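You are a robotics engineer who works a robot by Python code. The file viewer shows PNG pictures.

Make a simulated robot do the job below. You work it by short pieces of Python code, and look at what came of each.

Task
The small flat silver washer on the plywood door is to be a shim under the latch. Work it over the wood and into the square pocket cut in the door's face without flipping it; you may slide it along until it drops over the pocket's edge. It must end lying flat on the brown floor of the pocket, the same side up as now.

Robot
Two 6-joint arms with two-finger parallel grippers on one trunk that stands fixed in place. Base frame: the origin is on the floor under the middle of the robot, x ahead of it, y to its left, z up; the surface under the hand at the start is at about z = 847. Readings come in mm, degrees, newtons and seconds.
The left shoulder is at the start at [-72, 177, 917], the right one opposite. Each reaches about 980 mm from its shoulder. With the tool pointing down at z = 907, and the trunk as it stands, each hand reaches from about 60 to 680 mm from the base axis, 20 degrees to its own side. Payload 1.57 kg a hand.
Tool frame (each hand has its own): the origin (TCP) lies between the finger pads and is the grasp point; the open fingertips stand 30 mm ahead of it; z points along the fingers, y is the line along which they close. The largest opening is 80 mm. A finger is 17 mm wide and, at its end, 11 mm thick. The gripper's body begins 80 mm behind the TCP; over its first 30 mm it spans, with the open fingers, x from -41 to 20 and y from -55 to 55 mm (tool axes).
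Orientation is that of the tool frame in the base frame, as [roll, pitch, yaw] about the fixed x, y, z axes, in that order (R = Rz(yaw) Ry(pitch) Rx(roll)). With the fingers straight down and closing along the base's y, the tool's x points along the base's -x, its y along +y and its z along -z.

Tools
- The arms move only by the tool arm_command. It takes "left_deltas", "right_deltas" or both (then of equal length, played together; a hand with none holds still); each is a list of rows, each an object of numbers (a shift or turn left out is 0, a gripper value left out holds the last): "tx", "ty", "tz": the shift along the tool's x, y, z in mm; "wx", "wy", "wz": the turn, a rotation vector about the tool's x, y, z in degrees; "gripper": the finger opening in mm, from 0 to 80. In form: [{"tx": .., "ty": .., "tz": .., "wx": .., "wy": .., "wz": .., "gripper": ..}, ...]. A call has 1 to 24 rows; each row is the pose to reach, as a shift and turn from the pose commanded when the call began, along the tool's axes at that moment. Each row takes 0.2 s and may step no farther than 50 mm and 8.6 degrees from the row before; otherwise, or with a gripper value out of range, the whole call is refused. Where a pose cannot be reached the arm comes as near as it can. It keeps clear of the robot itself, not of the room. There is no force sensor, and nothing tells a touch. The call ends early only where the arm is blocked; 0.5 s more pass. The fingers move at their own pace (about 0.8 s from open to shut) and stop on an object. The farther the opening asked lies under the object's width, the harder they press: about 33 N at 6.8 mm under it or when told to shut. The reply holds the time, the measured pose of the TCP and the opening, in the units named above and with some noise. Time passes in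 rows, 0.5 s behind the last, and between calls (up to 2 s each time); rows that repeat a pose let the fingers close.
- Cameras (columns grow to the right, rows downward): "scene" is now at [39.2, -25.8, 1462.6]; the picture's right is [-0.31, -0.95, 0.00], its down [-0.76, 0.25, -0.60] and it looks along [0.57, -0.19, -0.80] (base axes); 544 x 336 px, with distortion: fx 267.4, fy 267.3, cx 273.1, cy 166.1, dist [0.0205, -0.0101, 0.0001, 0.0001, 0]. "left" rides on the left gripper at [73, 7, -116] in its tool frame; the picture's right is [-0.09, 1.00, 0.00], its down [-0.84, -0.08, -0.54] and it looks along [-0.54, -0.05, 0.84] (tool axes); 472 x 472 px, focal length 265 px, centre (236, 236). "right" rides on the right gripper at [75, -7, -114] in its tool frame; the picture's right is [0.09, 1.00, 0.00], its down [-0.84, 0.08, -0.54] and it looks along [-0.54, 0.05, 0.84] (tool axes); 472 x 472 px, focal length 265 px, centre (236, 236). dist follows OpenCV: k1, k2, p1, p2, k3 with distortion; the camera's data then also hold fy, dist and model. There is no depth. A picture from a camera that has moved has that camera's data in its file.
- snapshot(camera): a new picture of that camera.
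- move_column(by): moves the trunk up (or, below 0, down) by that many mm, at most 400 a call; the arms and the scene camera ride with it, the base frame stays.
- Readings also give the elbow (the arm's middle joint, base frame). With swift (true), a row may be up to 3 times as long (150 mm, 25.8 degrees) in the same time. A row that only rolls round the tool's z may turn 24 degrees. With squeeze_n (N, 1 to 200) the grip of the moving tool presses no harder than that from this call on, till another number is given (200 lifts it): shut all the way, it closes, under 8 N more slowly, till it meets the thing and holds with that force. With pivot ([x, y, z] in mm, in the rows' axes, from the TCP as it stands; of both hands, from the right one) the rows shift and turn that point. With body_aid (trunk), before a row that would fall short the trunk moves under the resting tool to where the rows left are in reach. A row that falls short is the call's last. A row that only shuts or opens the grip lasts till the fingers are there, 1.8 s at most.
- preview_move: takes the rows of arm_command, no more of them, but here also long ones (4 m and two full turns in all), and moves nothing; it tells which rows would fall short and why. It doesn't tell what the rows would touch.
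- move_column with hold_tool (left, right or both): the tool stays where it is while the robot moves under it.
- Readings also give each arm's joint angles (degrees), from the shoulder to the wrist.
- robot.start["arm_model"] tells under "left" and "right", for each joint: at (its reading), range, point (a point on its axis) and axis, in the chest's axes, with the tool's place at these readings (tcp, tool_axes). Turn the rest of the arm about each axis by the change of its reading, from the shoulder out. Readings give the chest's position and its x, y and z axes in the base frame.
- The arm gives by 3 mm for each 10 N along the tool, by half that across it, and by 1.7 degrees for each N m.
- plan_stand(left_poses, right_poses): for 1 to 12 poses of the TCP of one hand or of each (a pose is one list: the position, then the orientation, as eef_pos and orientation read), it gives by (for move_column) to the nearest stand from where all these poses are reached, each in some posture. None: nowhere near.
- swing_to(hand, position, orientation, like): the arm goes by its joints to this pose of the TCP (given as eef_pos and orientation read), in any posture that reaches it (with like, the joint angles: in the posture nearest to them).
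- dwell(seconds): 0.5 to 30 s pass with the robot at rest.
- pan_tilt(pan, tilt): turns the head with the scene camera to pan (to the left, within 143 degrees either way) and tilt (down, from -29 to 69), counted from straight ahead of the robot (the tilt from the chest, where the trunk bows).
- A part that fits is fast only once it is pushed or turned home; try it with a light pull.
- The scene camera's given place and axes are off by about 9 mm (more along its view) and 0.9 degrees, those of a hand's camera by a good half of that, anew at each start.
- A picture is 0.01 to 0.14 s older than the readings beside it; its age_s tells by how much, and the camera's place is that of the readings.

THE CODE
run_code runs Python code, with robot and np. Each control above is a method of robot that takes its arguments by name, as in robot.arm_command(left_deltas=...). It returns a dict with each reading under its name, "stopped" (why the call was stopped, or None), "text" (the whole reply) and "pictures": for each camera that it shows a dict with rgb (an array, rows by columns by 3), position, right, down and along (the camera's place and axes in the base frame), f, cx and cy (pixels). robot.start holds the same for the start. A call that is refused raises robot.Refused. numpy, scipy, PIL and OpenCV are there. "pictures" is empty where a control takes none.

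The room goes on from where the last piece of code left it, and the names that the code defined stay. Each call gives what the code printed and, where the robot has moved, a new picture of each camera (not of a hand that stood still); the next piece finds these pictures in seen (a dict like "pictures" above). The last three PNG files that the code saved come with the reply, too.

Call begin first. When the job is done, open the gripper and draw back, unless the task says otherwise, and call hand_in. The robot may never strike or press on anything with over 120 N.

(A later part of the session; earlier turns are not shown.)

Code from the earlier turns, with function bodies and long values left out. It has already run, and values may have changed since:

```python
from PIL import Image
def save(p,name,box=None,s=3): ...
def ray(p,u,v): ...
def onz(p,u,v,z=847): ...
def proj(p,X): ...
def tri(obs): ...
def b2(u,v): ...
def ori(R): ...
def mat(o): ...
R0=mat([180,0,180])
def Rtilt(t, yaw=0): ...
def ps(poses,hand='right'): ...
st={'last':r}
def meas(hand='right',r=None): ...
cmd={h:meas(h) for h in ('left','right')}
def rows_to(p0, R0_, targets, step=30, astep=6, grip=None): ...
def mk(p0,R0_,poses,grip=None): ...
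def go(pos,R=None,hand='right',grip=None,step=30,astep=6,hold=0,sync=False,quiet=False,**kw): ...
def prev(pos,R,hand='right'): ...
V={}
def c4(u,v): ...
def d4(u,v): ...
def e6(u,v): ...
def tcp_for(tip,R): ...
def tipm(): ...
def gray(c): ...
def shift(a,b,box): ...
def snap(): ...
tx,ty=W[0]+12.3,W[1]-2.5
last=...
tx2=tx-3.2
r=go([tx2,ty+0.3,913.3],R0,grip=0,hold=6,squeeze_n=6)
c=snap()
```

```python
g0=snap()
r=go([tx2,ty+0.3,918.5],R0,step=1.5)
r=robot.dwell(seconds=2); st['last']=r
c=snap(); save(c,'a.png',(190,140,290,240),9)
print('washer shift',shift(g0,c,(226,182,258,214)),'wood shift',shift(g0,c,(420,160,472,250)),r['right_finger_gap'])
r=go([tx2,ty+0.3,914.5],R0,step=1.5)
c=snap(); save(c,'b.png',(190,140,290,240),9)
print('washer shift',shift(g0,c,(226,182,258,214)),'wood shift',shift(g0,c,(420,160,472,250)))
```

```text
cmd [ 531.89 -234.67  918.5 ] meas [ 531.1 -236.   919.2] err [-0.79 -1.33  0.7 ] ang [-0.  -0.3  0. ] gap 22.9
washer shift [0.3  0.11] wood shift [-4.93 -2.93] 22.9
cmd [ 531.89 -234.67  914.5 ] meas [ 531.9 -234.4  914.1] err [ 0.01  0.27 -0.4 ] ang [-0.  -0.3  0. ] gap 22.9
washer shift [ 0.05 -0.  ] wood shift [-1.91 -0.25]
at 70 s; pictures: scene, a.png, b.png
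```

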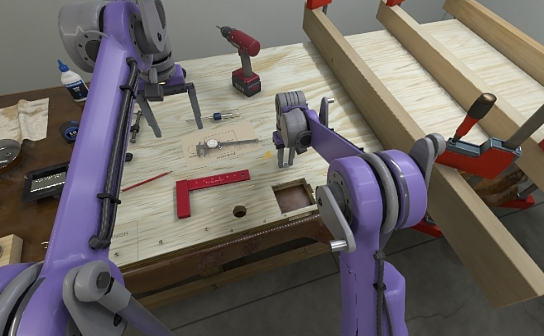

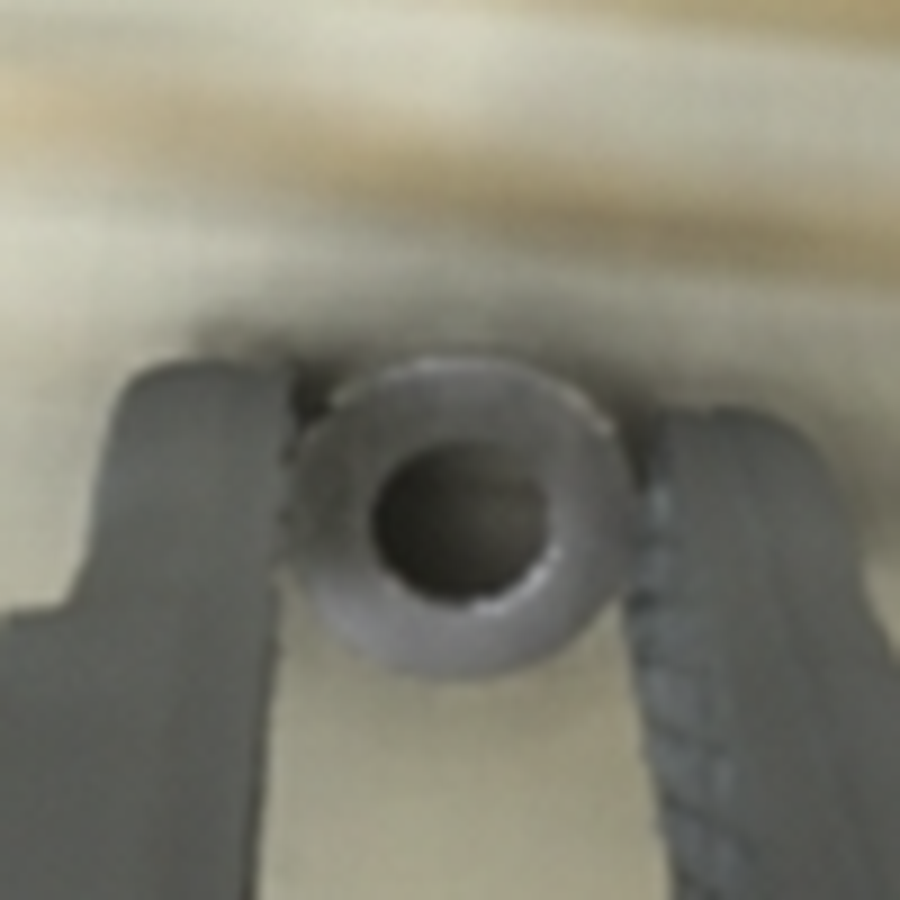

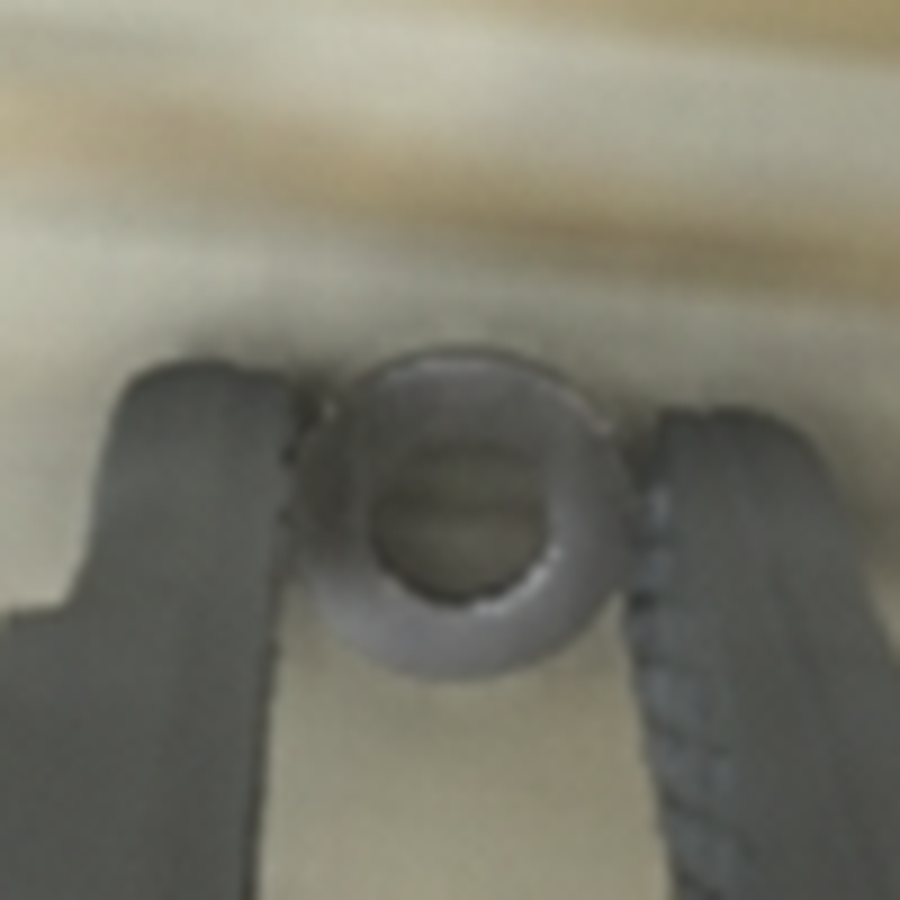

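```python
r=go([487,-226,914.3],R0,step=4)
c=snap(); save(c,'a.png',(160,110,320,270),6)
s=shift(g0,c,(226,182,258,214)); print('washer shift',s)
if np.abs(s).max()<1.5 and 21.5<r['right_finger_gap']<24:
    r=go([415,-219,914.5],R0,step=4)
    c=snap(); save(c,'b.png',(160,110,320,270),6)
```

```text
cmd [ 487.  -226.   914.3] meas [ 487.7 -227.3  915.3] err [ 0.7 -1.3  1. ] ang [-0.  -0.3  0. ] gap 22.9
washer shift [0.02 0.  ]
cmd [ 415.  -219.   914.5] meas [ 415.5 -219.6  913.6] err [ 0.5 -0.6 -0.9] ang [-0.  -0.3  0. ] gap 22.9
at 77 s; pictures: scene, right, a.png, b.png
```

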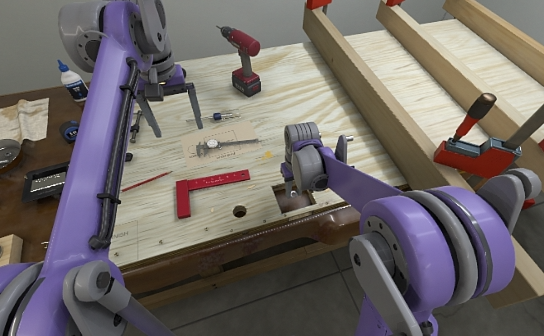

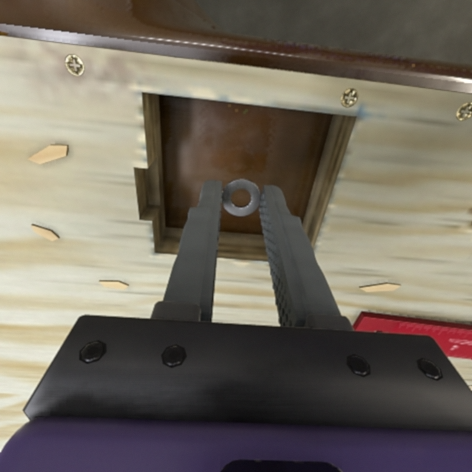

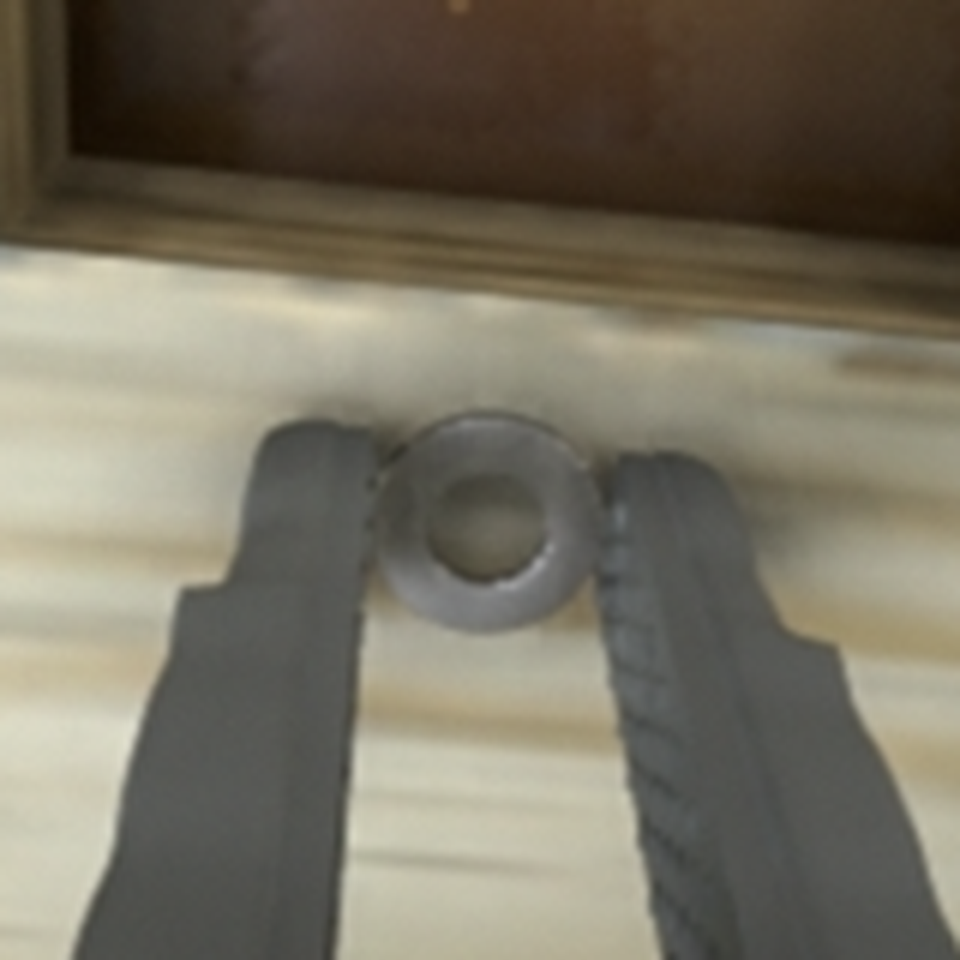

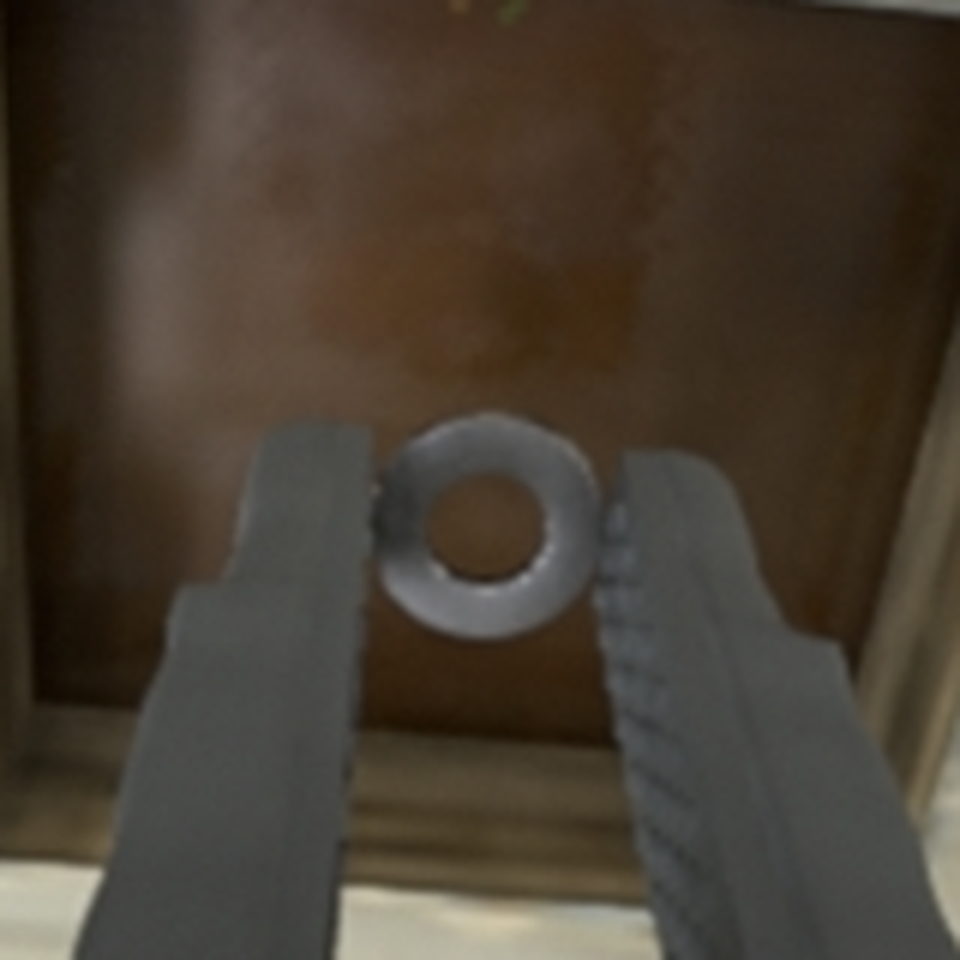

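```python
r=go([415,-219,886],R0,step=4)
last=snap()
for z in np.arange(884.5,871,-1.5):
    r=go([415,-219,z],R0,quiet=True)
    p,Rm=meas(); e=p-cmd['right'][0]; c=snap()
    s=shift(last,c,(0,120,90,290)); last=c
    print(z,p,e,ori(Rm).round(2),'shift',s,r['right_finger_gap'])
    if abs(s[0])<0.7 and e[2]>1.2: break
save(c,'b.png',(160,110,320,270),6)
```

```text
cmd [ 415. -219.  886.] meas [ 415.3 -218.2  884.8] err [ 0.3  0.8 -1.2] ang [-0.  -0.3  0. ] gap 22.9
884.5 [ 415.  -219.4  884.1] [ 0.  -0.4 -0.4] [180.    0.3 180. ] shift [-1.17  1.09] 22.9
883.0 [ 415.4 -219.9  883.5] [ 0.4 -0.9  0.5] [180.    0.3 180. ] shift [-3.25  2.5 ] 22.9
881.5 [ 415.2 -219.   882.7] [0.2 0.  1.2] [180.    0.3 180. ] shift [-1.42  1.68] 22.9
880.0 [ 415.6 -218.4  880.3] [0.6 0.6 0.3] [180.    0.3 180. ] shift [-1.7   0.96] 22.9
878.5 [ 414.8 -218.6  879.2] [-0.2  0.4  0.7] [180.    0.3 180. ] shift [-1.45  1.12] 22.9
877.0 [ 414.9 -218.6  879.2] [-0.1  0.4  2.2] [180.    0.2 180. ] shift [-0.38  0.11] 22.9
at 82 s; pictures: scene, right, b.png
```

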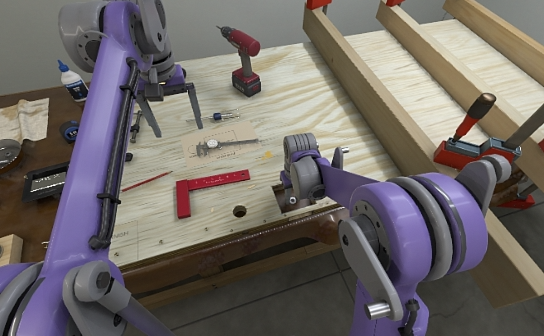

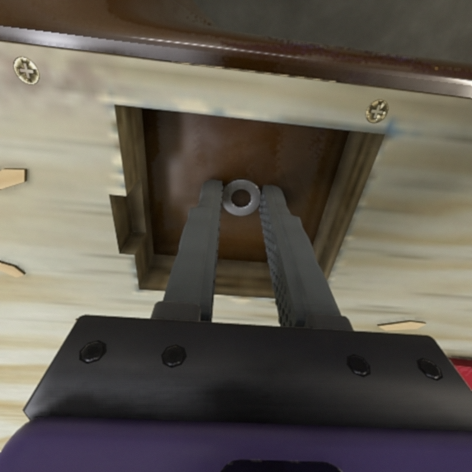

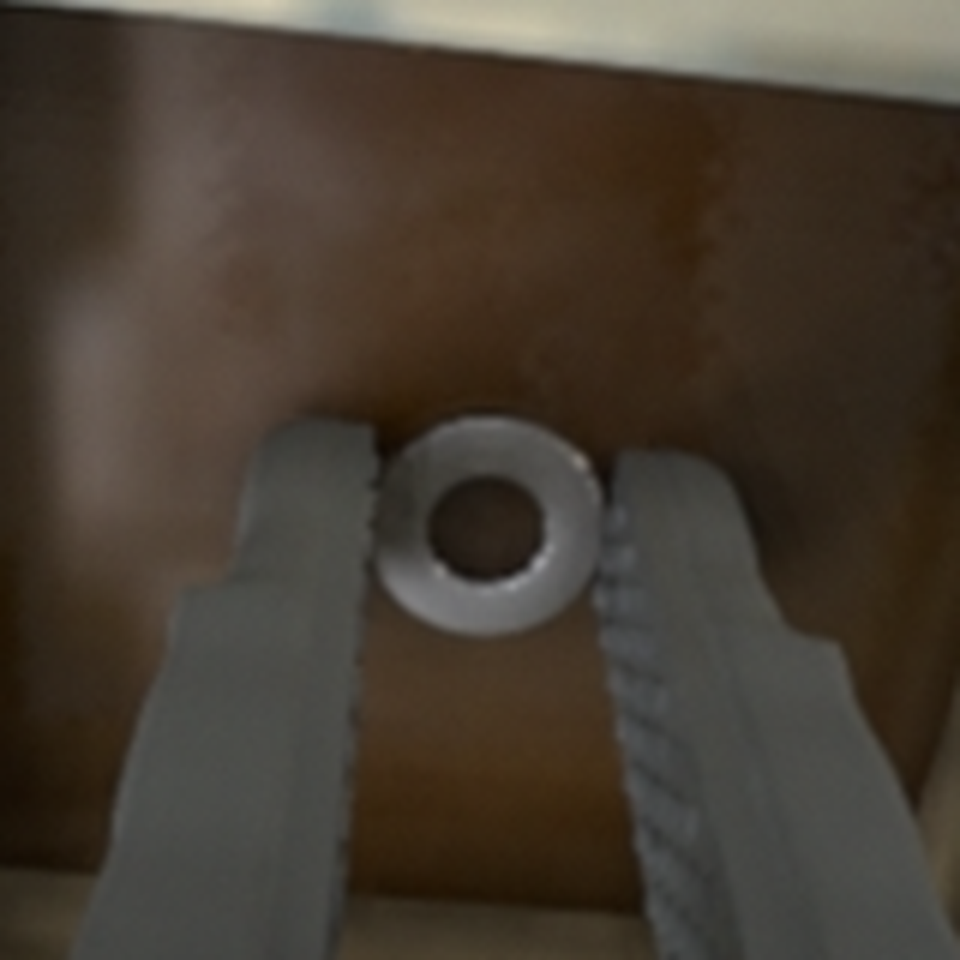

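```python
r=go([415,-219,878.3],R0)
r=go([415,-219,878.3],R0,grip=38,hold=5)
c=snap(); V['r0']=c; save(c,'a.png',(160,110,320,270),6)
if r['right_finger_gap']>33:
    r=go([415,-219,895],R0,step=4)
    r=go([415,-219,945],R0,step=12)
    c=snap(); V['r1']=c; save(c,'b.png',(130,50,350,270),5)
```

```text
cmd [ 415.  -219.   878.3] meas [ 414.9 -218.6  879.2] err [-0.1  0.4  0.9] ang [-0.  -0.1  0. ] gap 22.9
cmd [ 415.  -219.   878.3] meas [ 415.3 -219.5  879.7] err [ 0.3 -0.5  1.4] ang [-0.  -0.1  0. ] gap 38.2
cmd [ 415. -219.  895.] meas [ 416.3 -218.6  895.1] err [1.3 0.4 0.1] ang [-0.  -0.1  0. ] gap 38.3
cmd [ 415. -219.  945.] meas [ 415.9 -218.5  947.1] err [0.9 0.5 2.1] ang [-0.  -0.1  0. ] gap 38.3
at 86 s; pictures: scene, right, a.png, b.png
```

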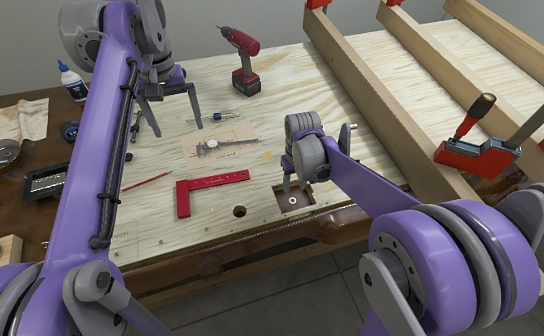

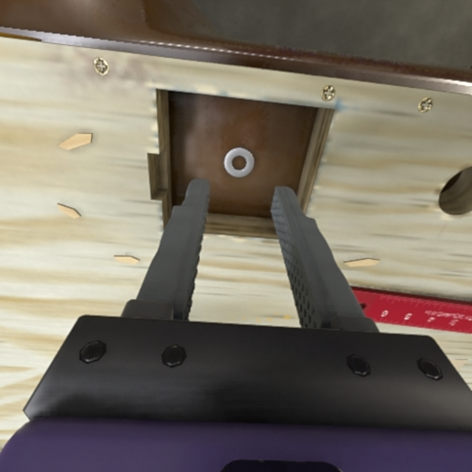

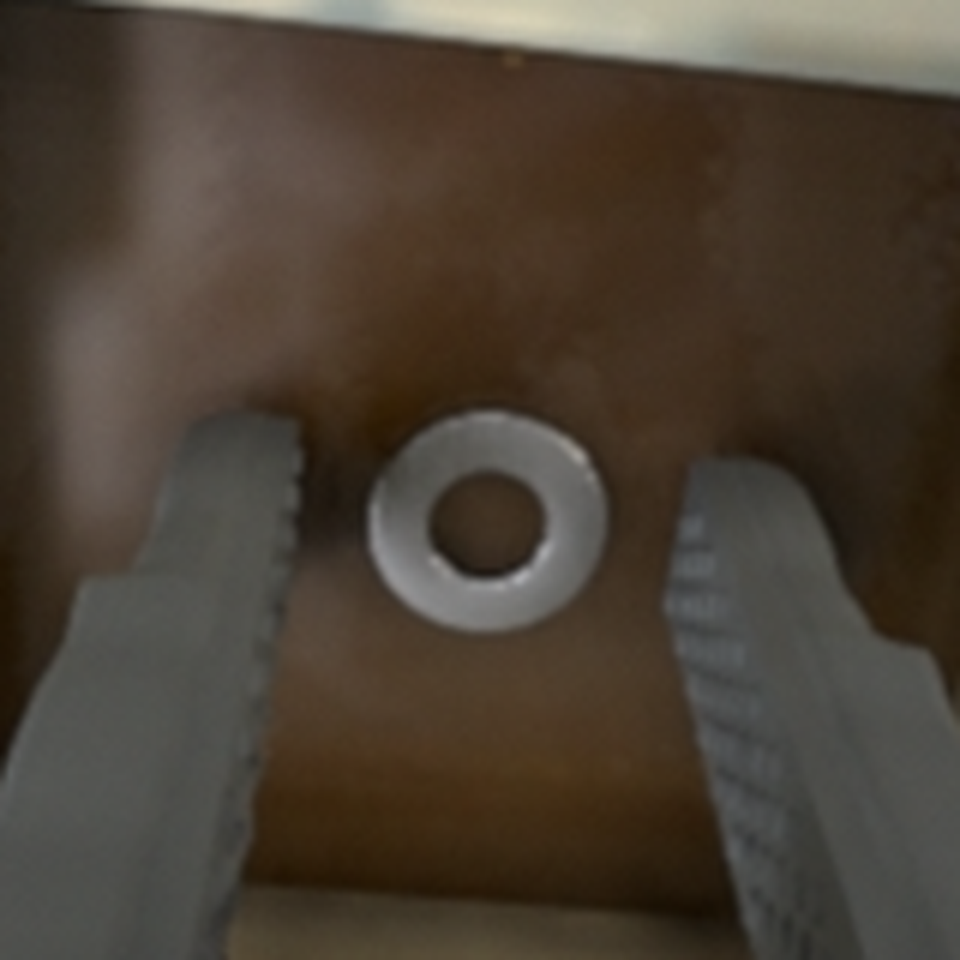

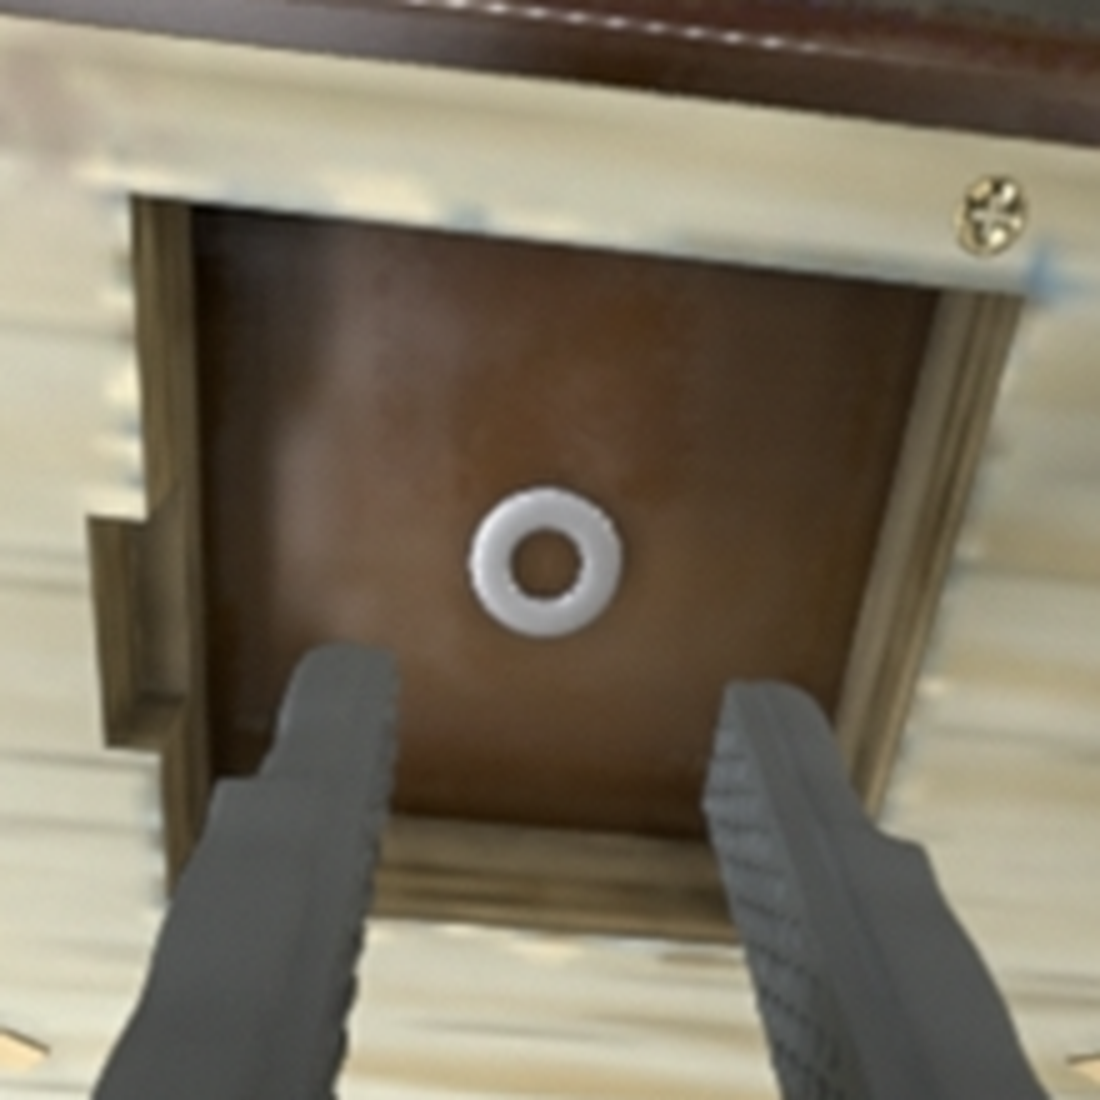

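```python
r=go([400,-225,1020],R0,grip=80,squeeze_n=200)
r=go([320,-320,1150],R0)
r=robot.dwell(seconds=4); st['last']=r
cs=robot.snapshot(camera='scene')['pictures']['scene']
save(cs,'a.png',(110,10,370,250),5)
c=snap(); save(c,'b.png',(200,120,360,280),6)
print(r['text'])
# before / after view of the washer's upper face
ims=[Image.fromarray(np.asarray(V[k]['rgb']).astype(np.uint8)).crop((u-22,v-16,u+22,v+16)).resize((528,384),Image.LANCZOS) for k,u,v in (('w2',247,179),('w4',265,193))]
o=Image.new('RGB',(1056,384)); o.paste(ims[0],(0,0)); o.paste(ims[1],(528,0)); o.save('c.png')
```

```text
cmd [ 400. -225. 1020.] meas [ 397.9 -223.3 1019.8] err [-2.1  1.7 -0.2] ang [-0.1 -0.3 -0. ] gap 80.0
cmd [ 320. -320. 1150.] meas [ 318.5 -319.4 1148.6] err [-1.5  0.6 -1.4] ang [ 0.  -0.4  0. ] gap 80.0
time: 93.0
left_eef_pos: [506.1, 43.5, 1177.4]
left_orientation: [-180.0, 0.1, 179.9]
left_finger_gap: 80.0
left_joint angles: [-14.9, 21.0, 0.0, 68.4, -1.7, 83.7, 15.0]
left_elbow: [115.3, 145.1, 1323.8]
right_eef_pos: [318.6, -320.1, 1147.6]
right_orientation: [-179.8, 0.3, 180.0]
right_finger_gap: 80.0
right_joint angles: [24.5, -11.1, 0.0, 80.8, 2.8, 83.7, -24.7]
right_elbow: [-62.0, -148.2, 1363.5]
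trunk travel left (down, up): [-300.0, 28.0]
chest position: [-71.0, 0.2, 1023.4]
chest axes: [[0.9934, 0.0, -0.1143], [0.0, 1.0, 0.0], [0.1143, 0.0, 0.9934]]
head pan, tilt: [-18.3, 52.8]
at 93 s; pictures: scene, right, a.png, b.png, c.png
```

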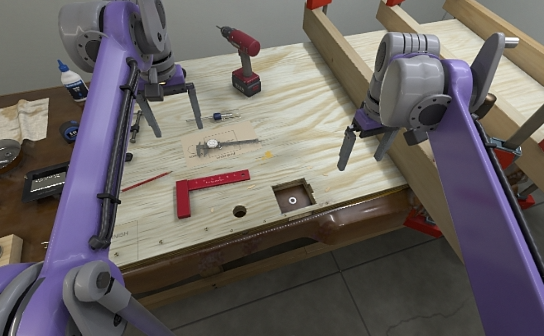

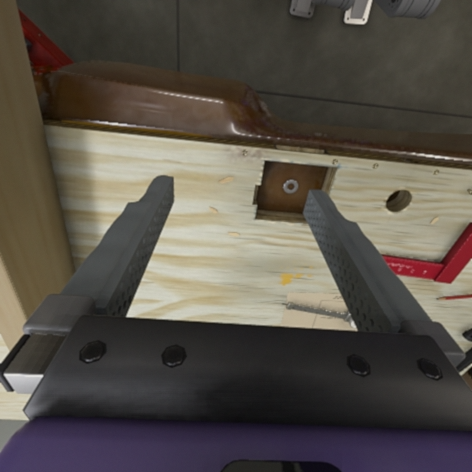

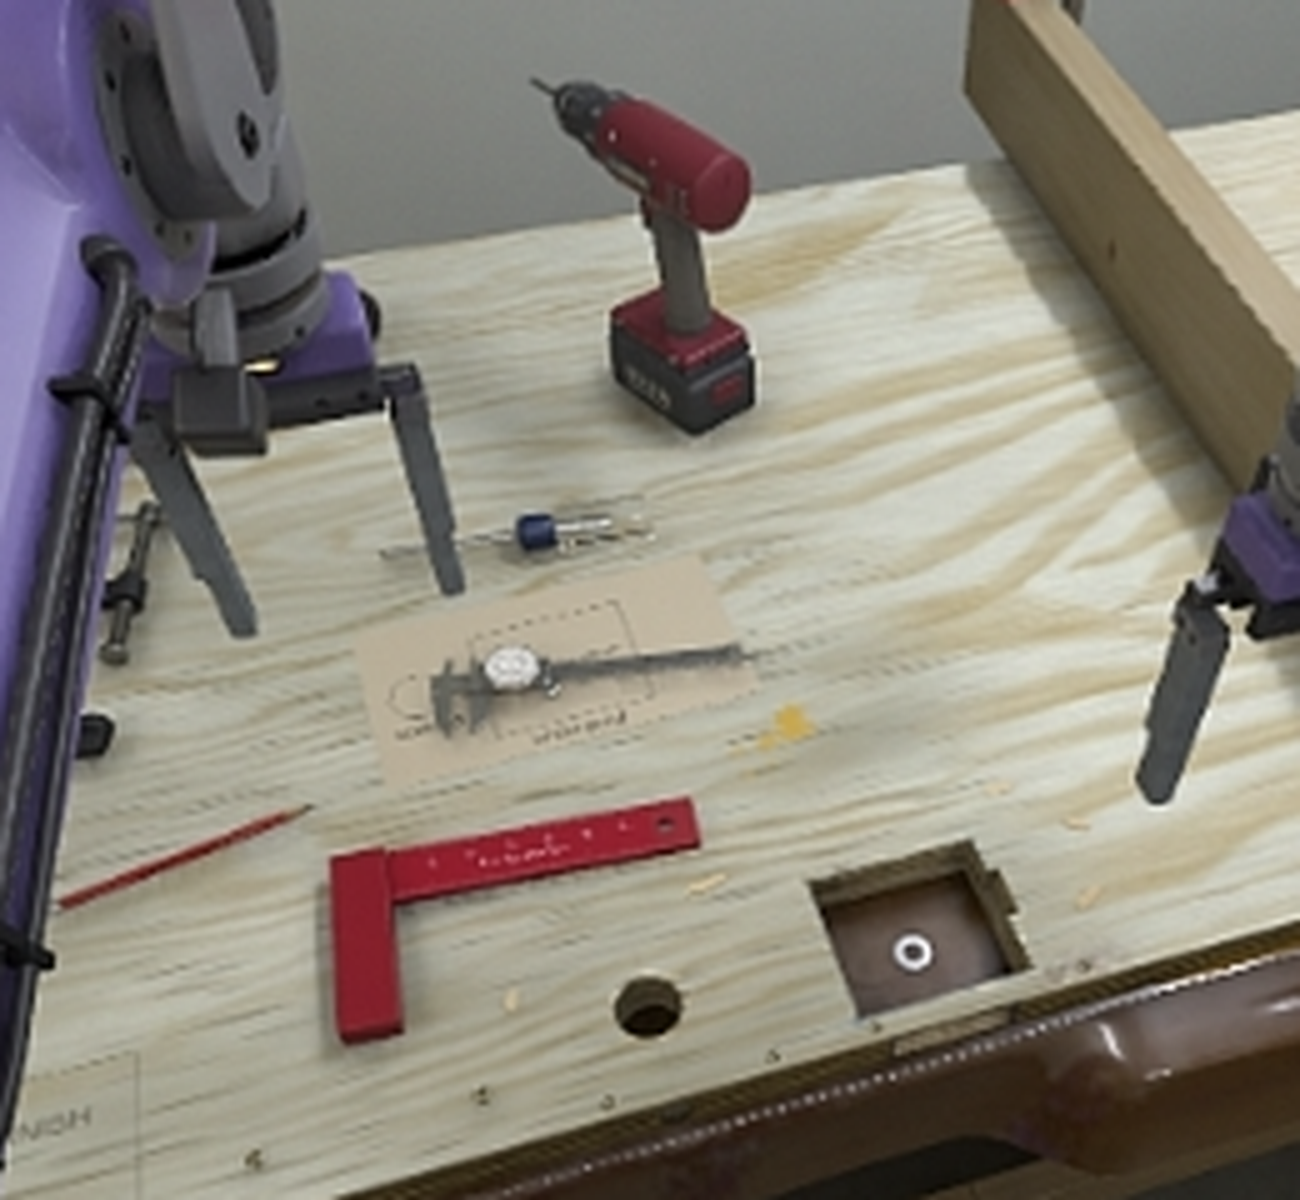

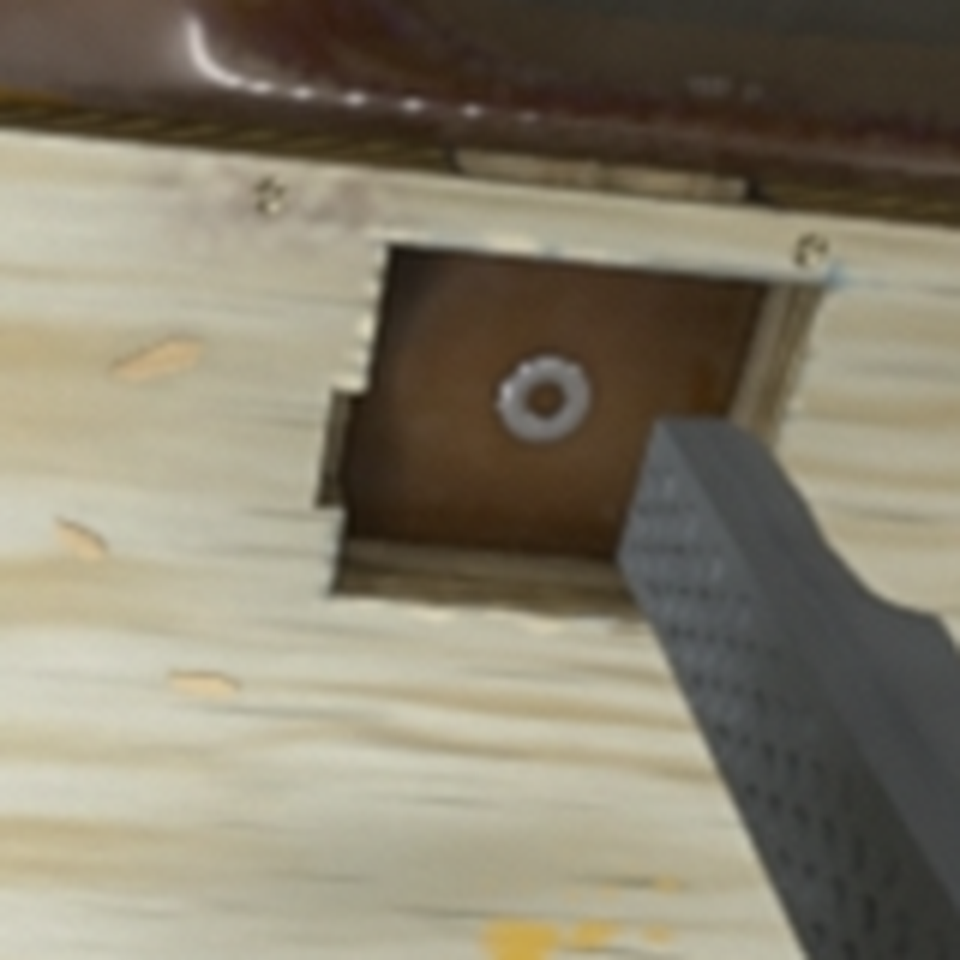

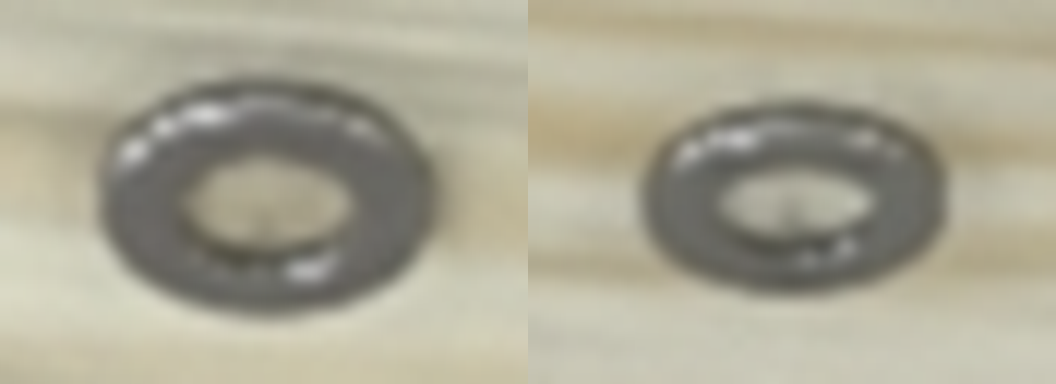

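Request:
hand_in()

```text
Handed in.
```

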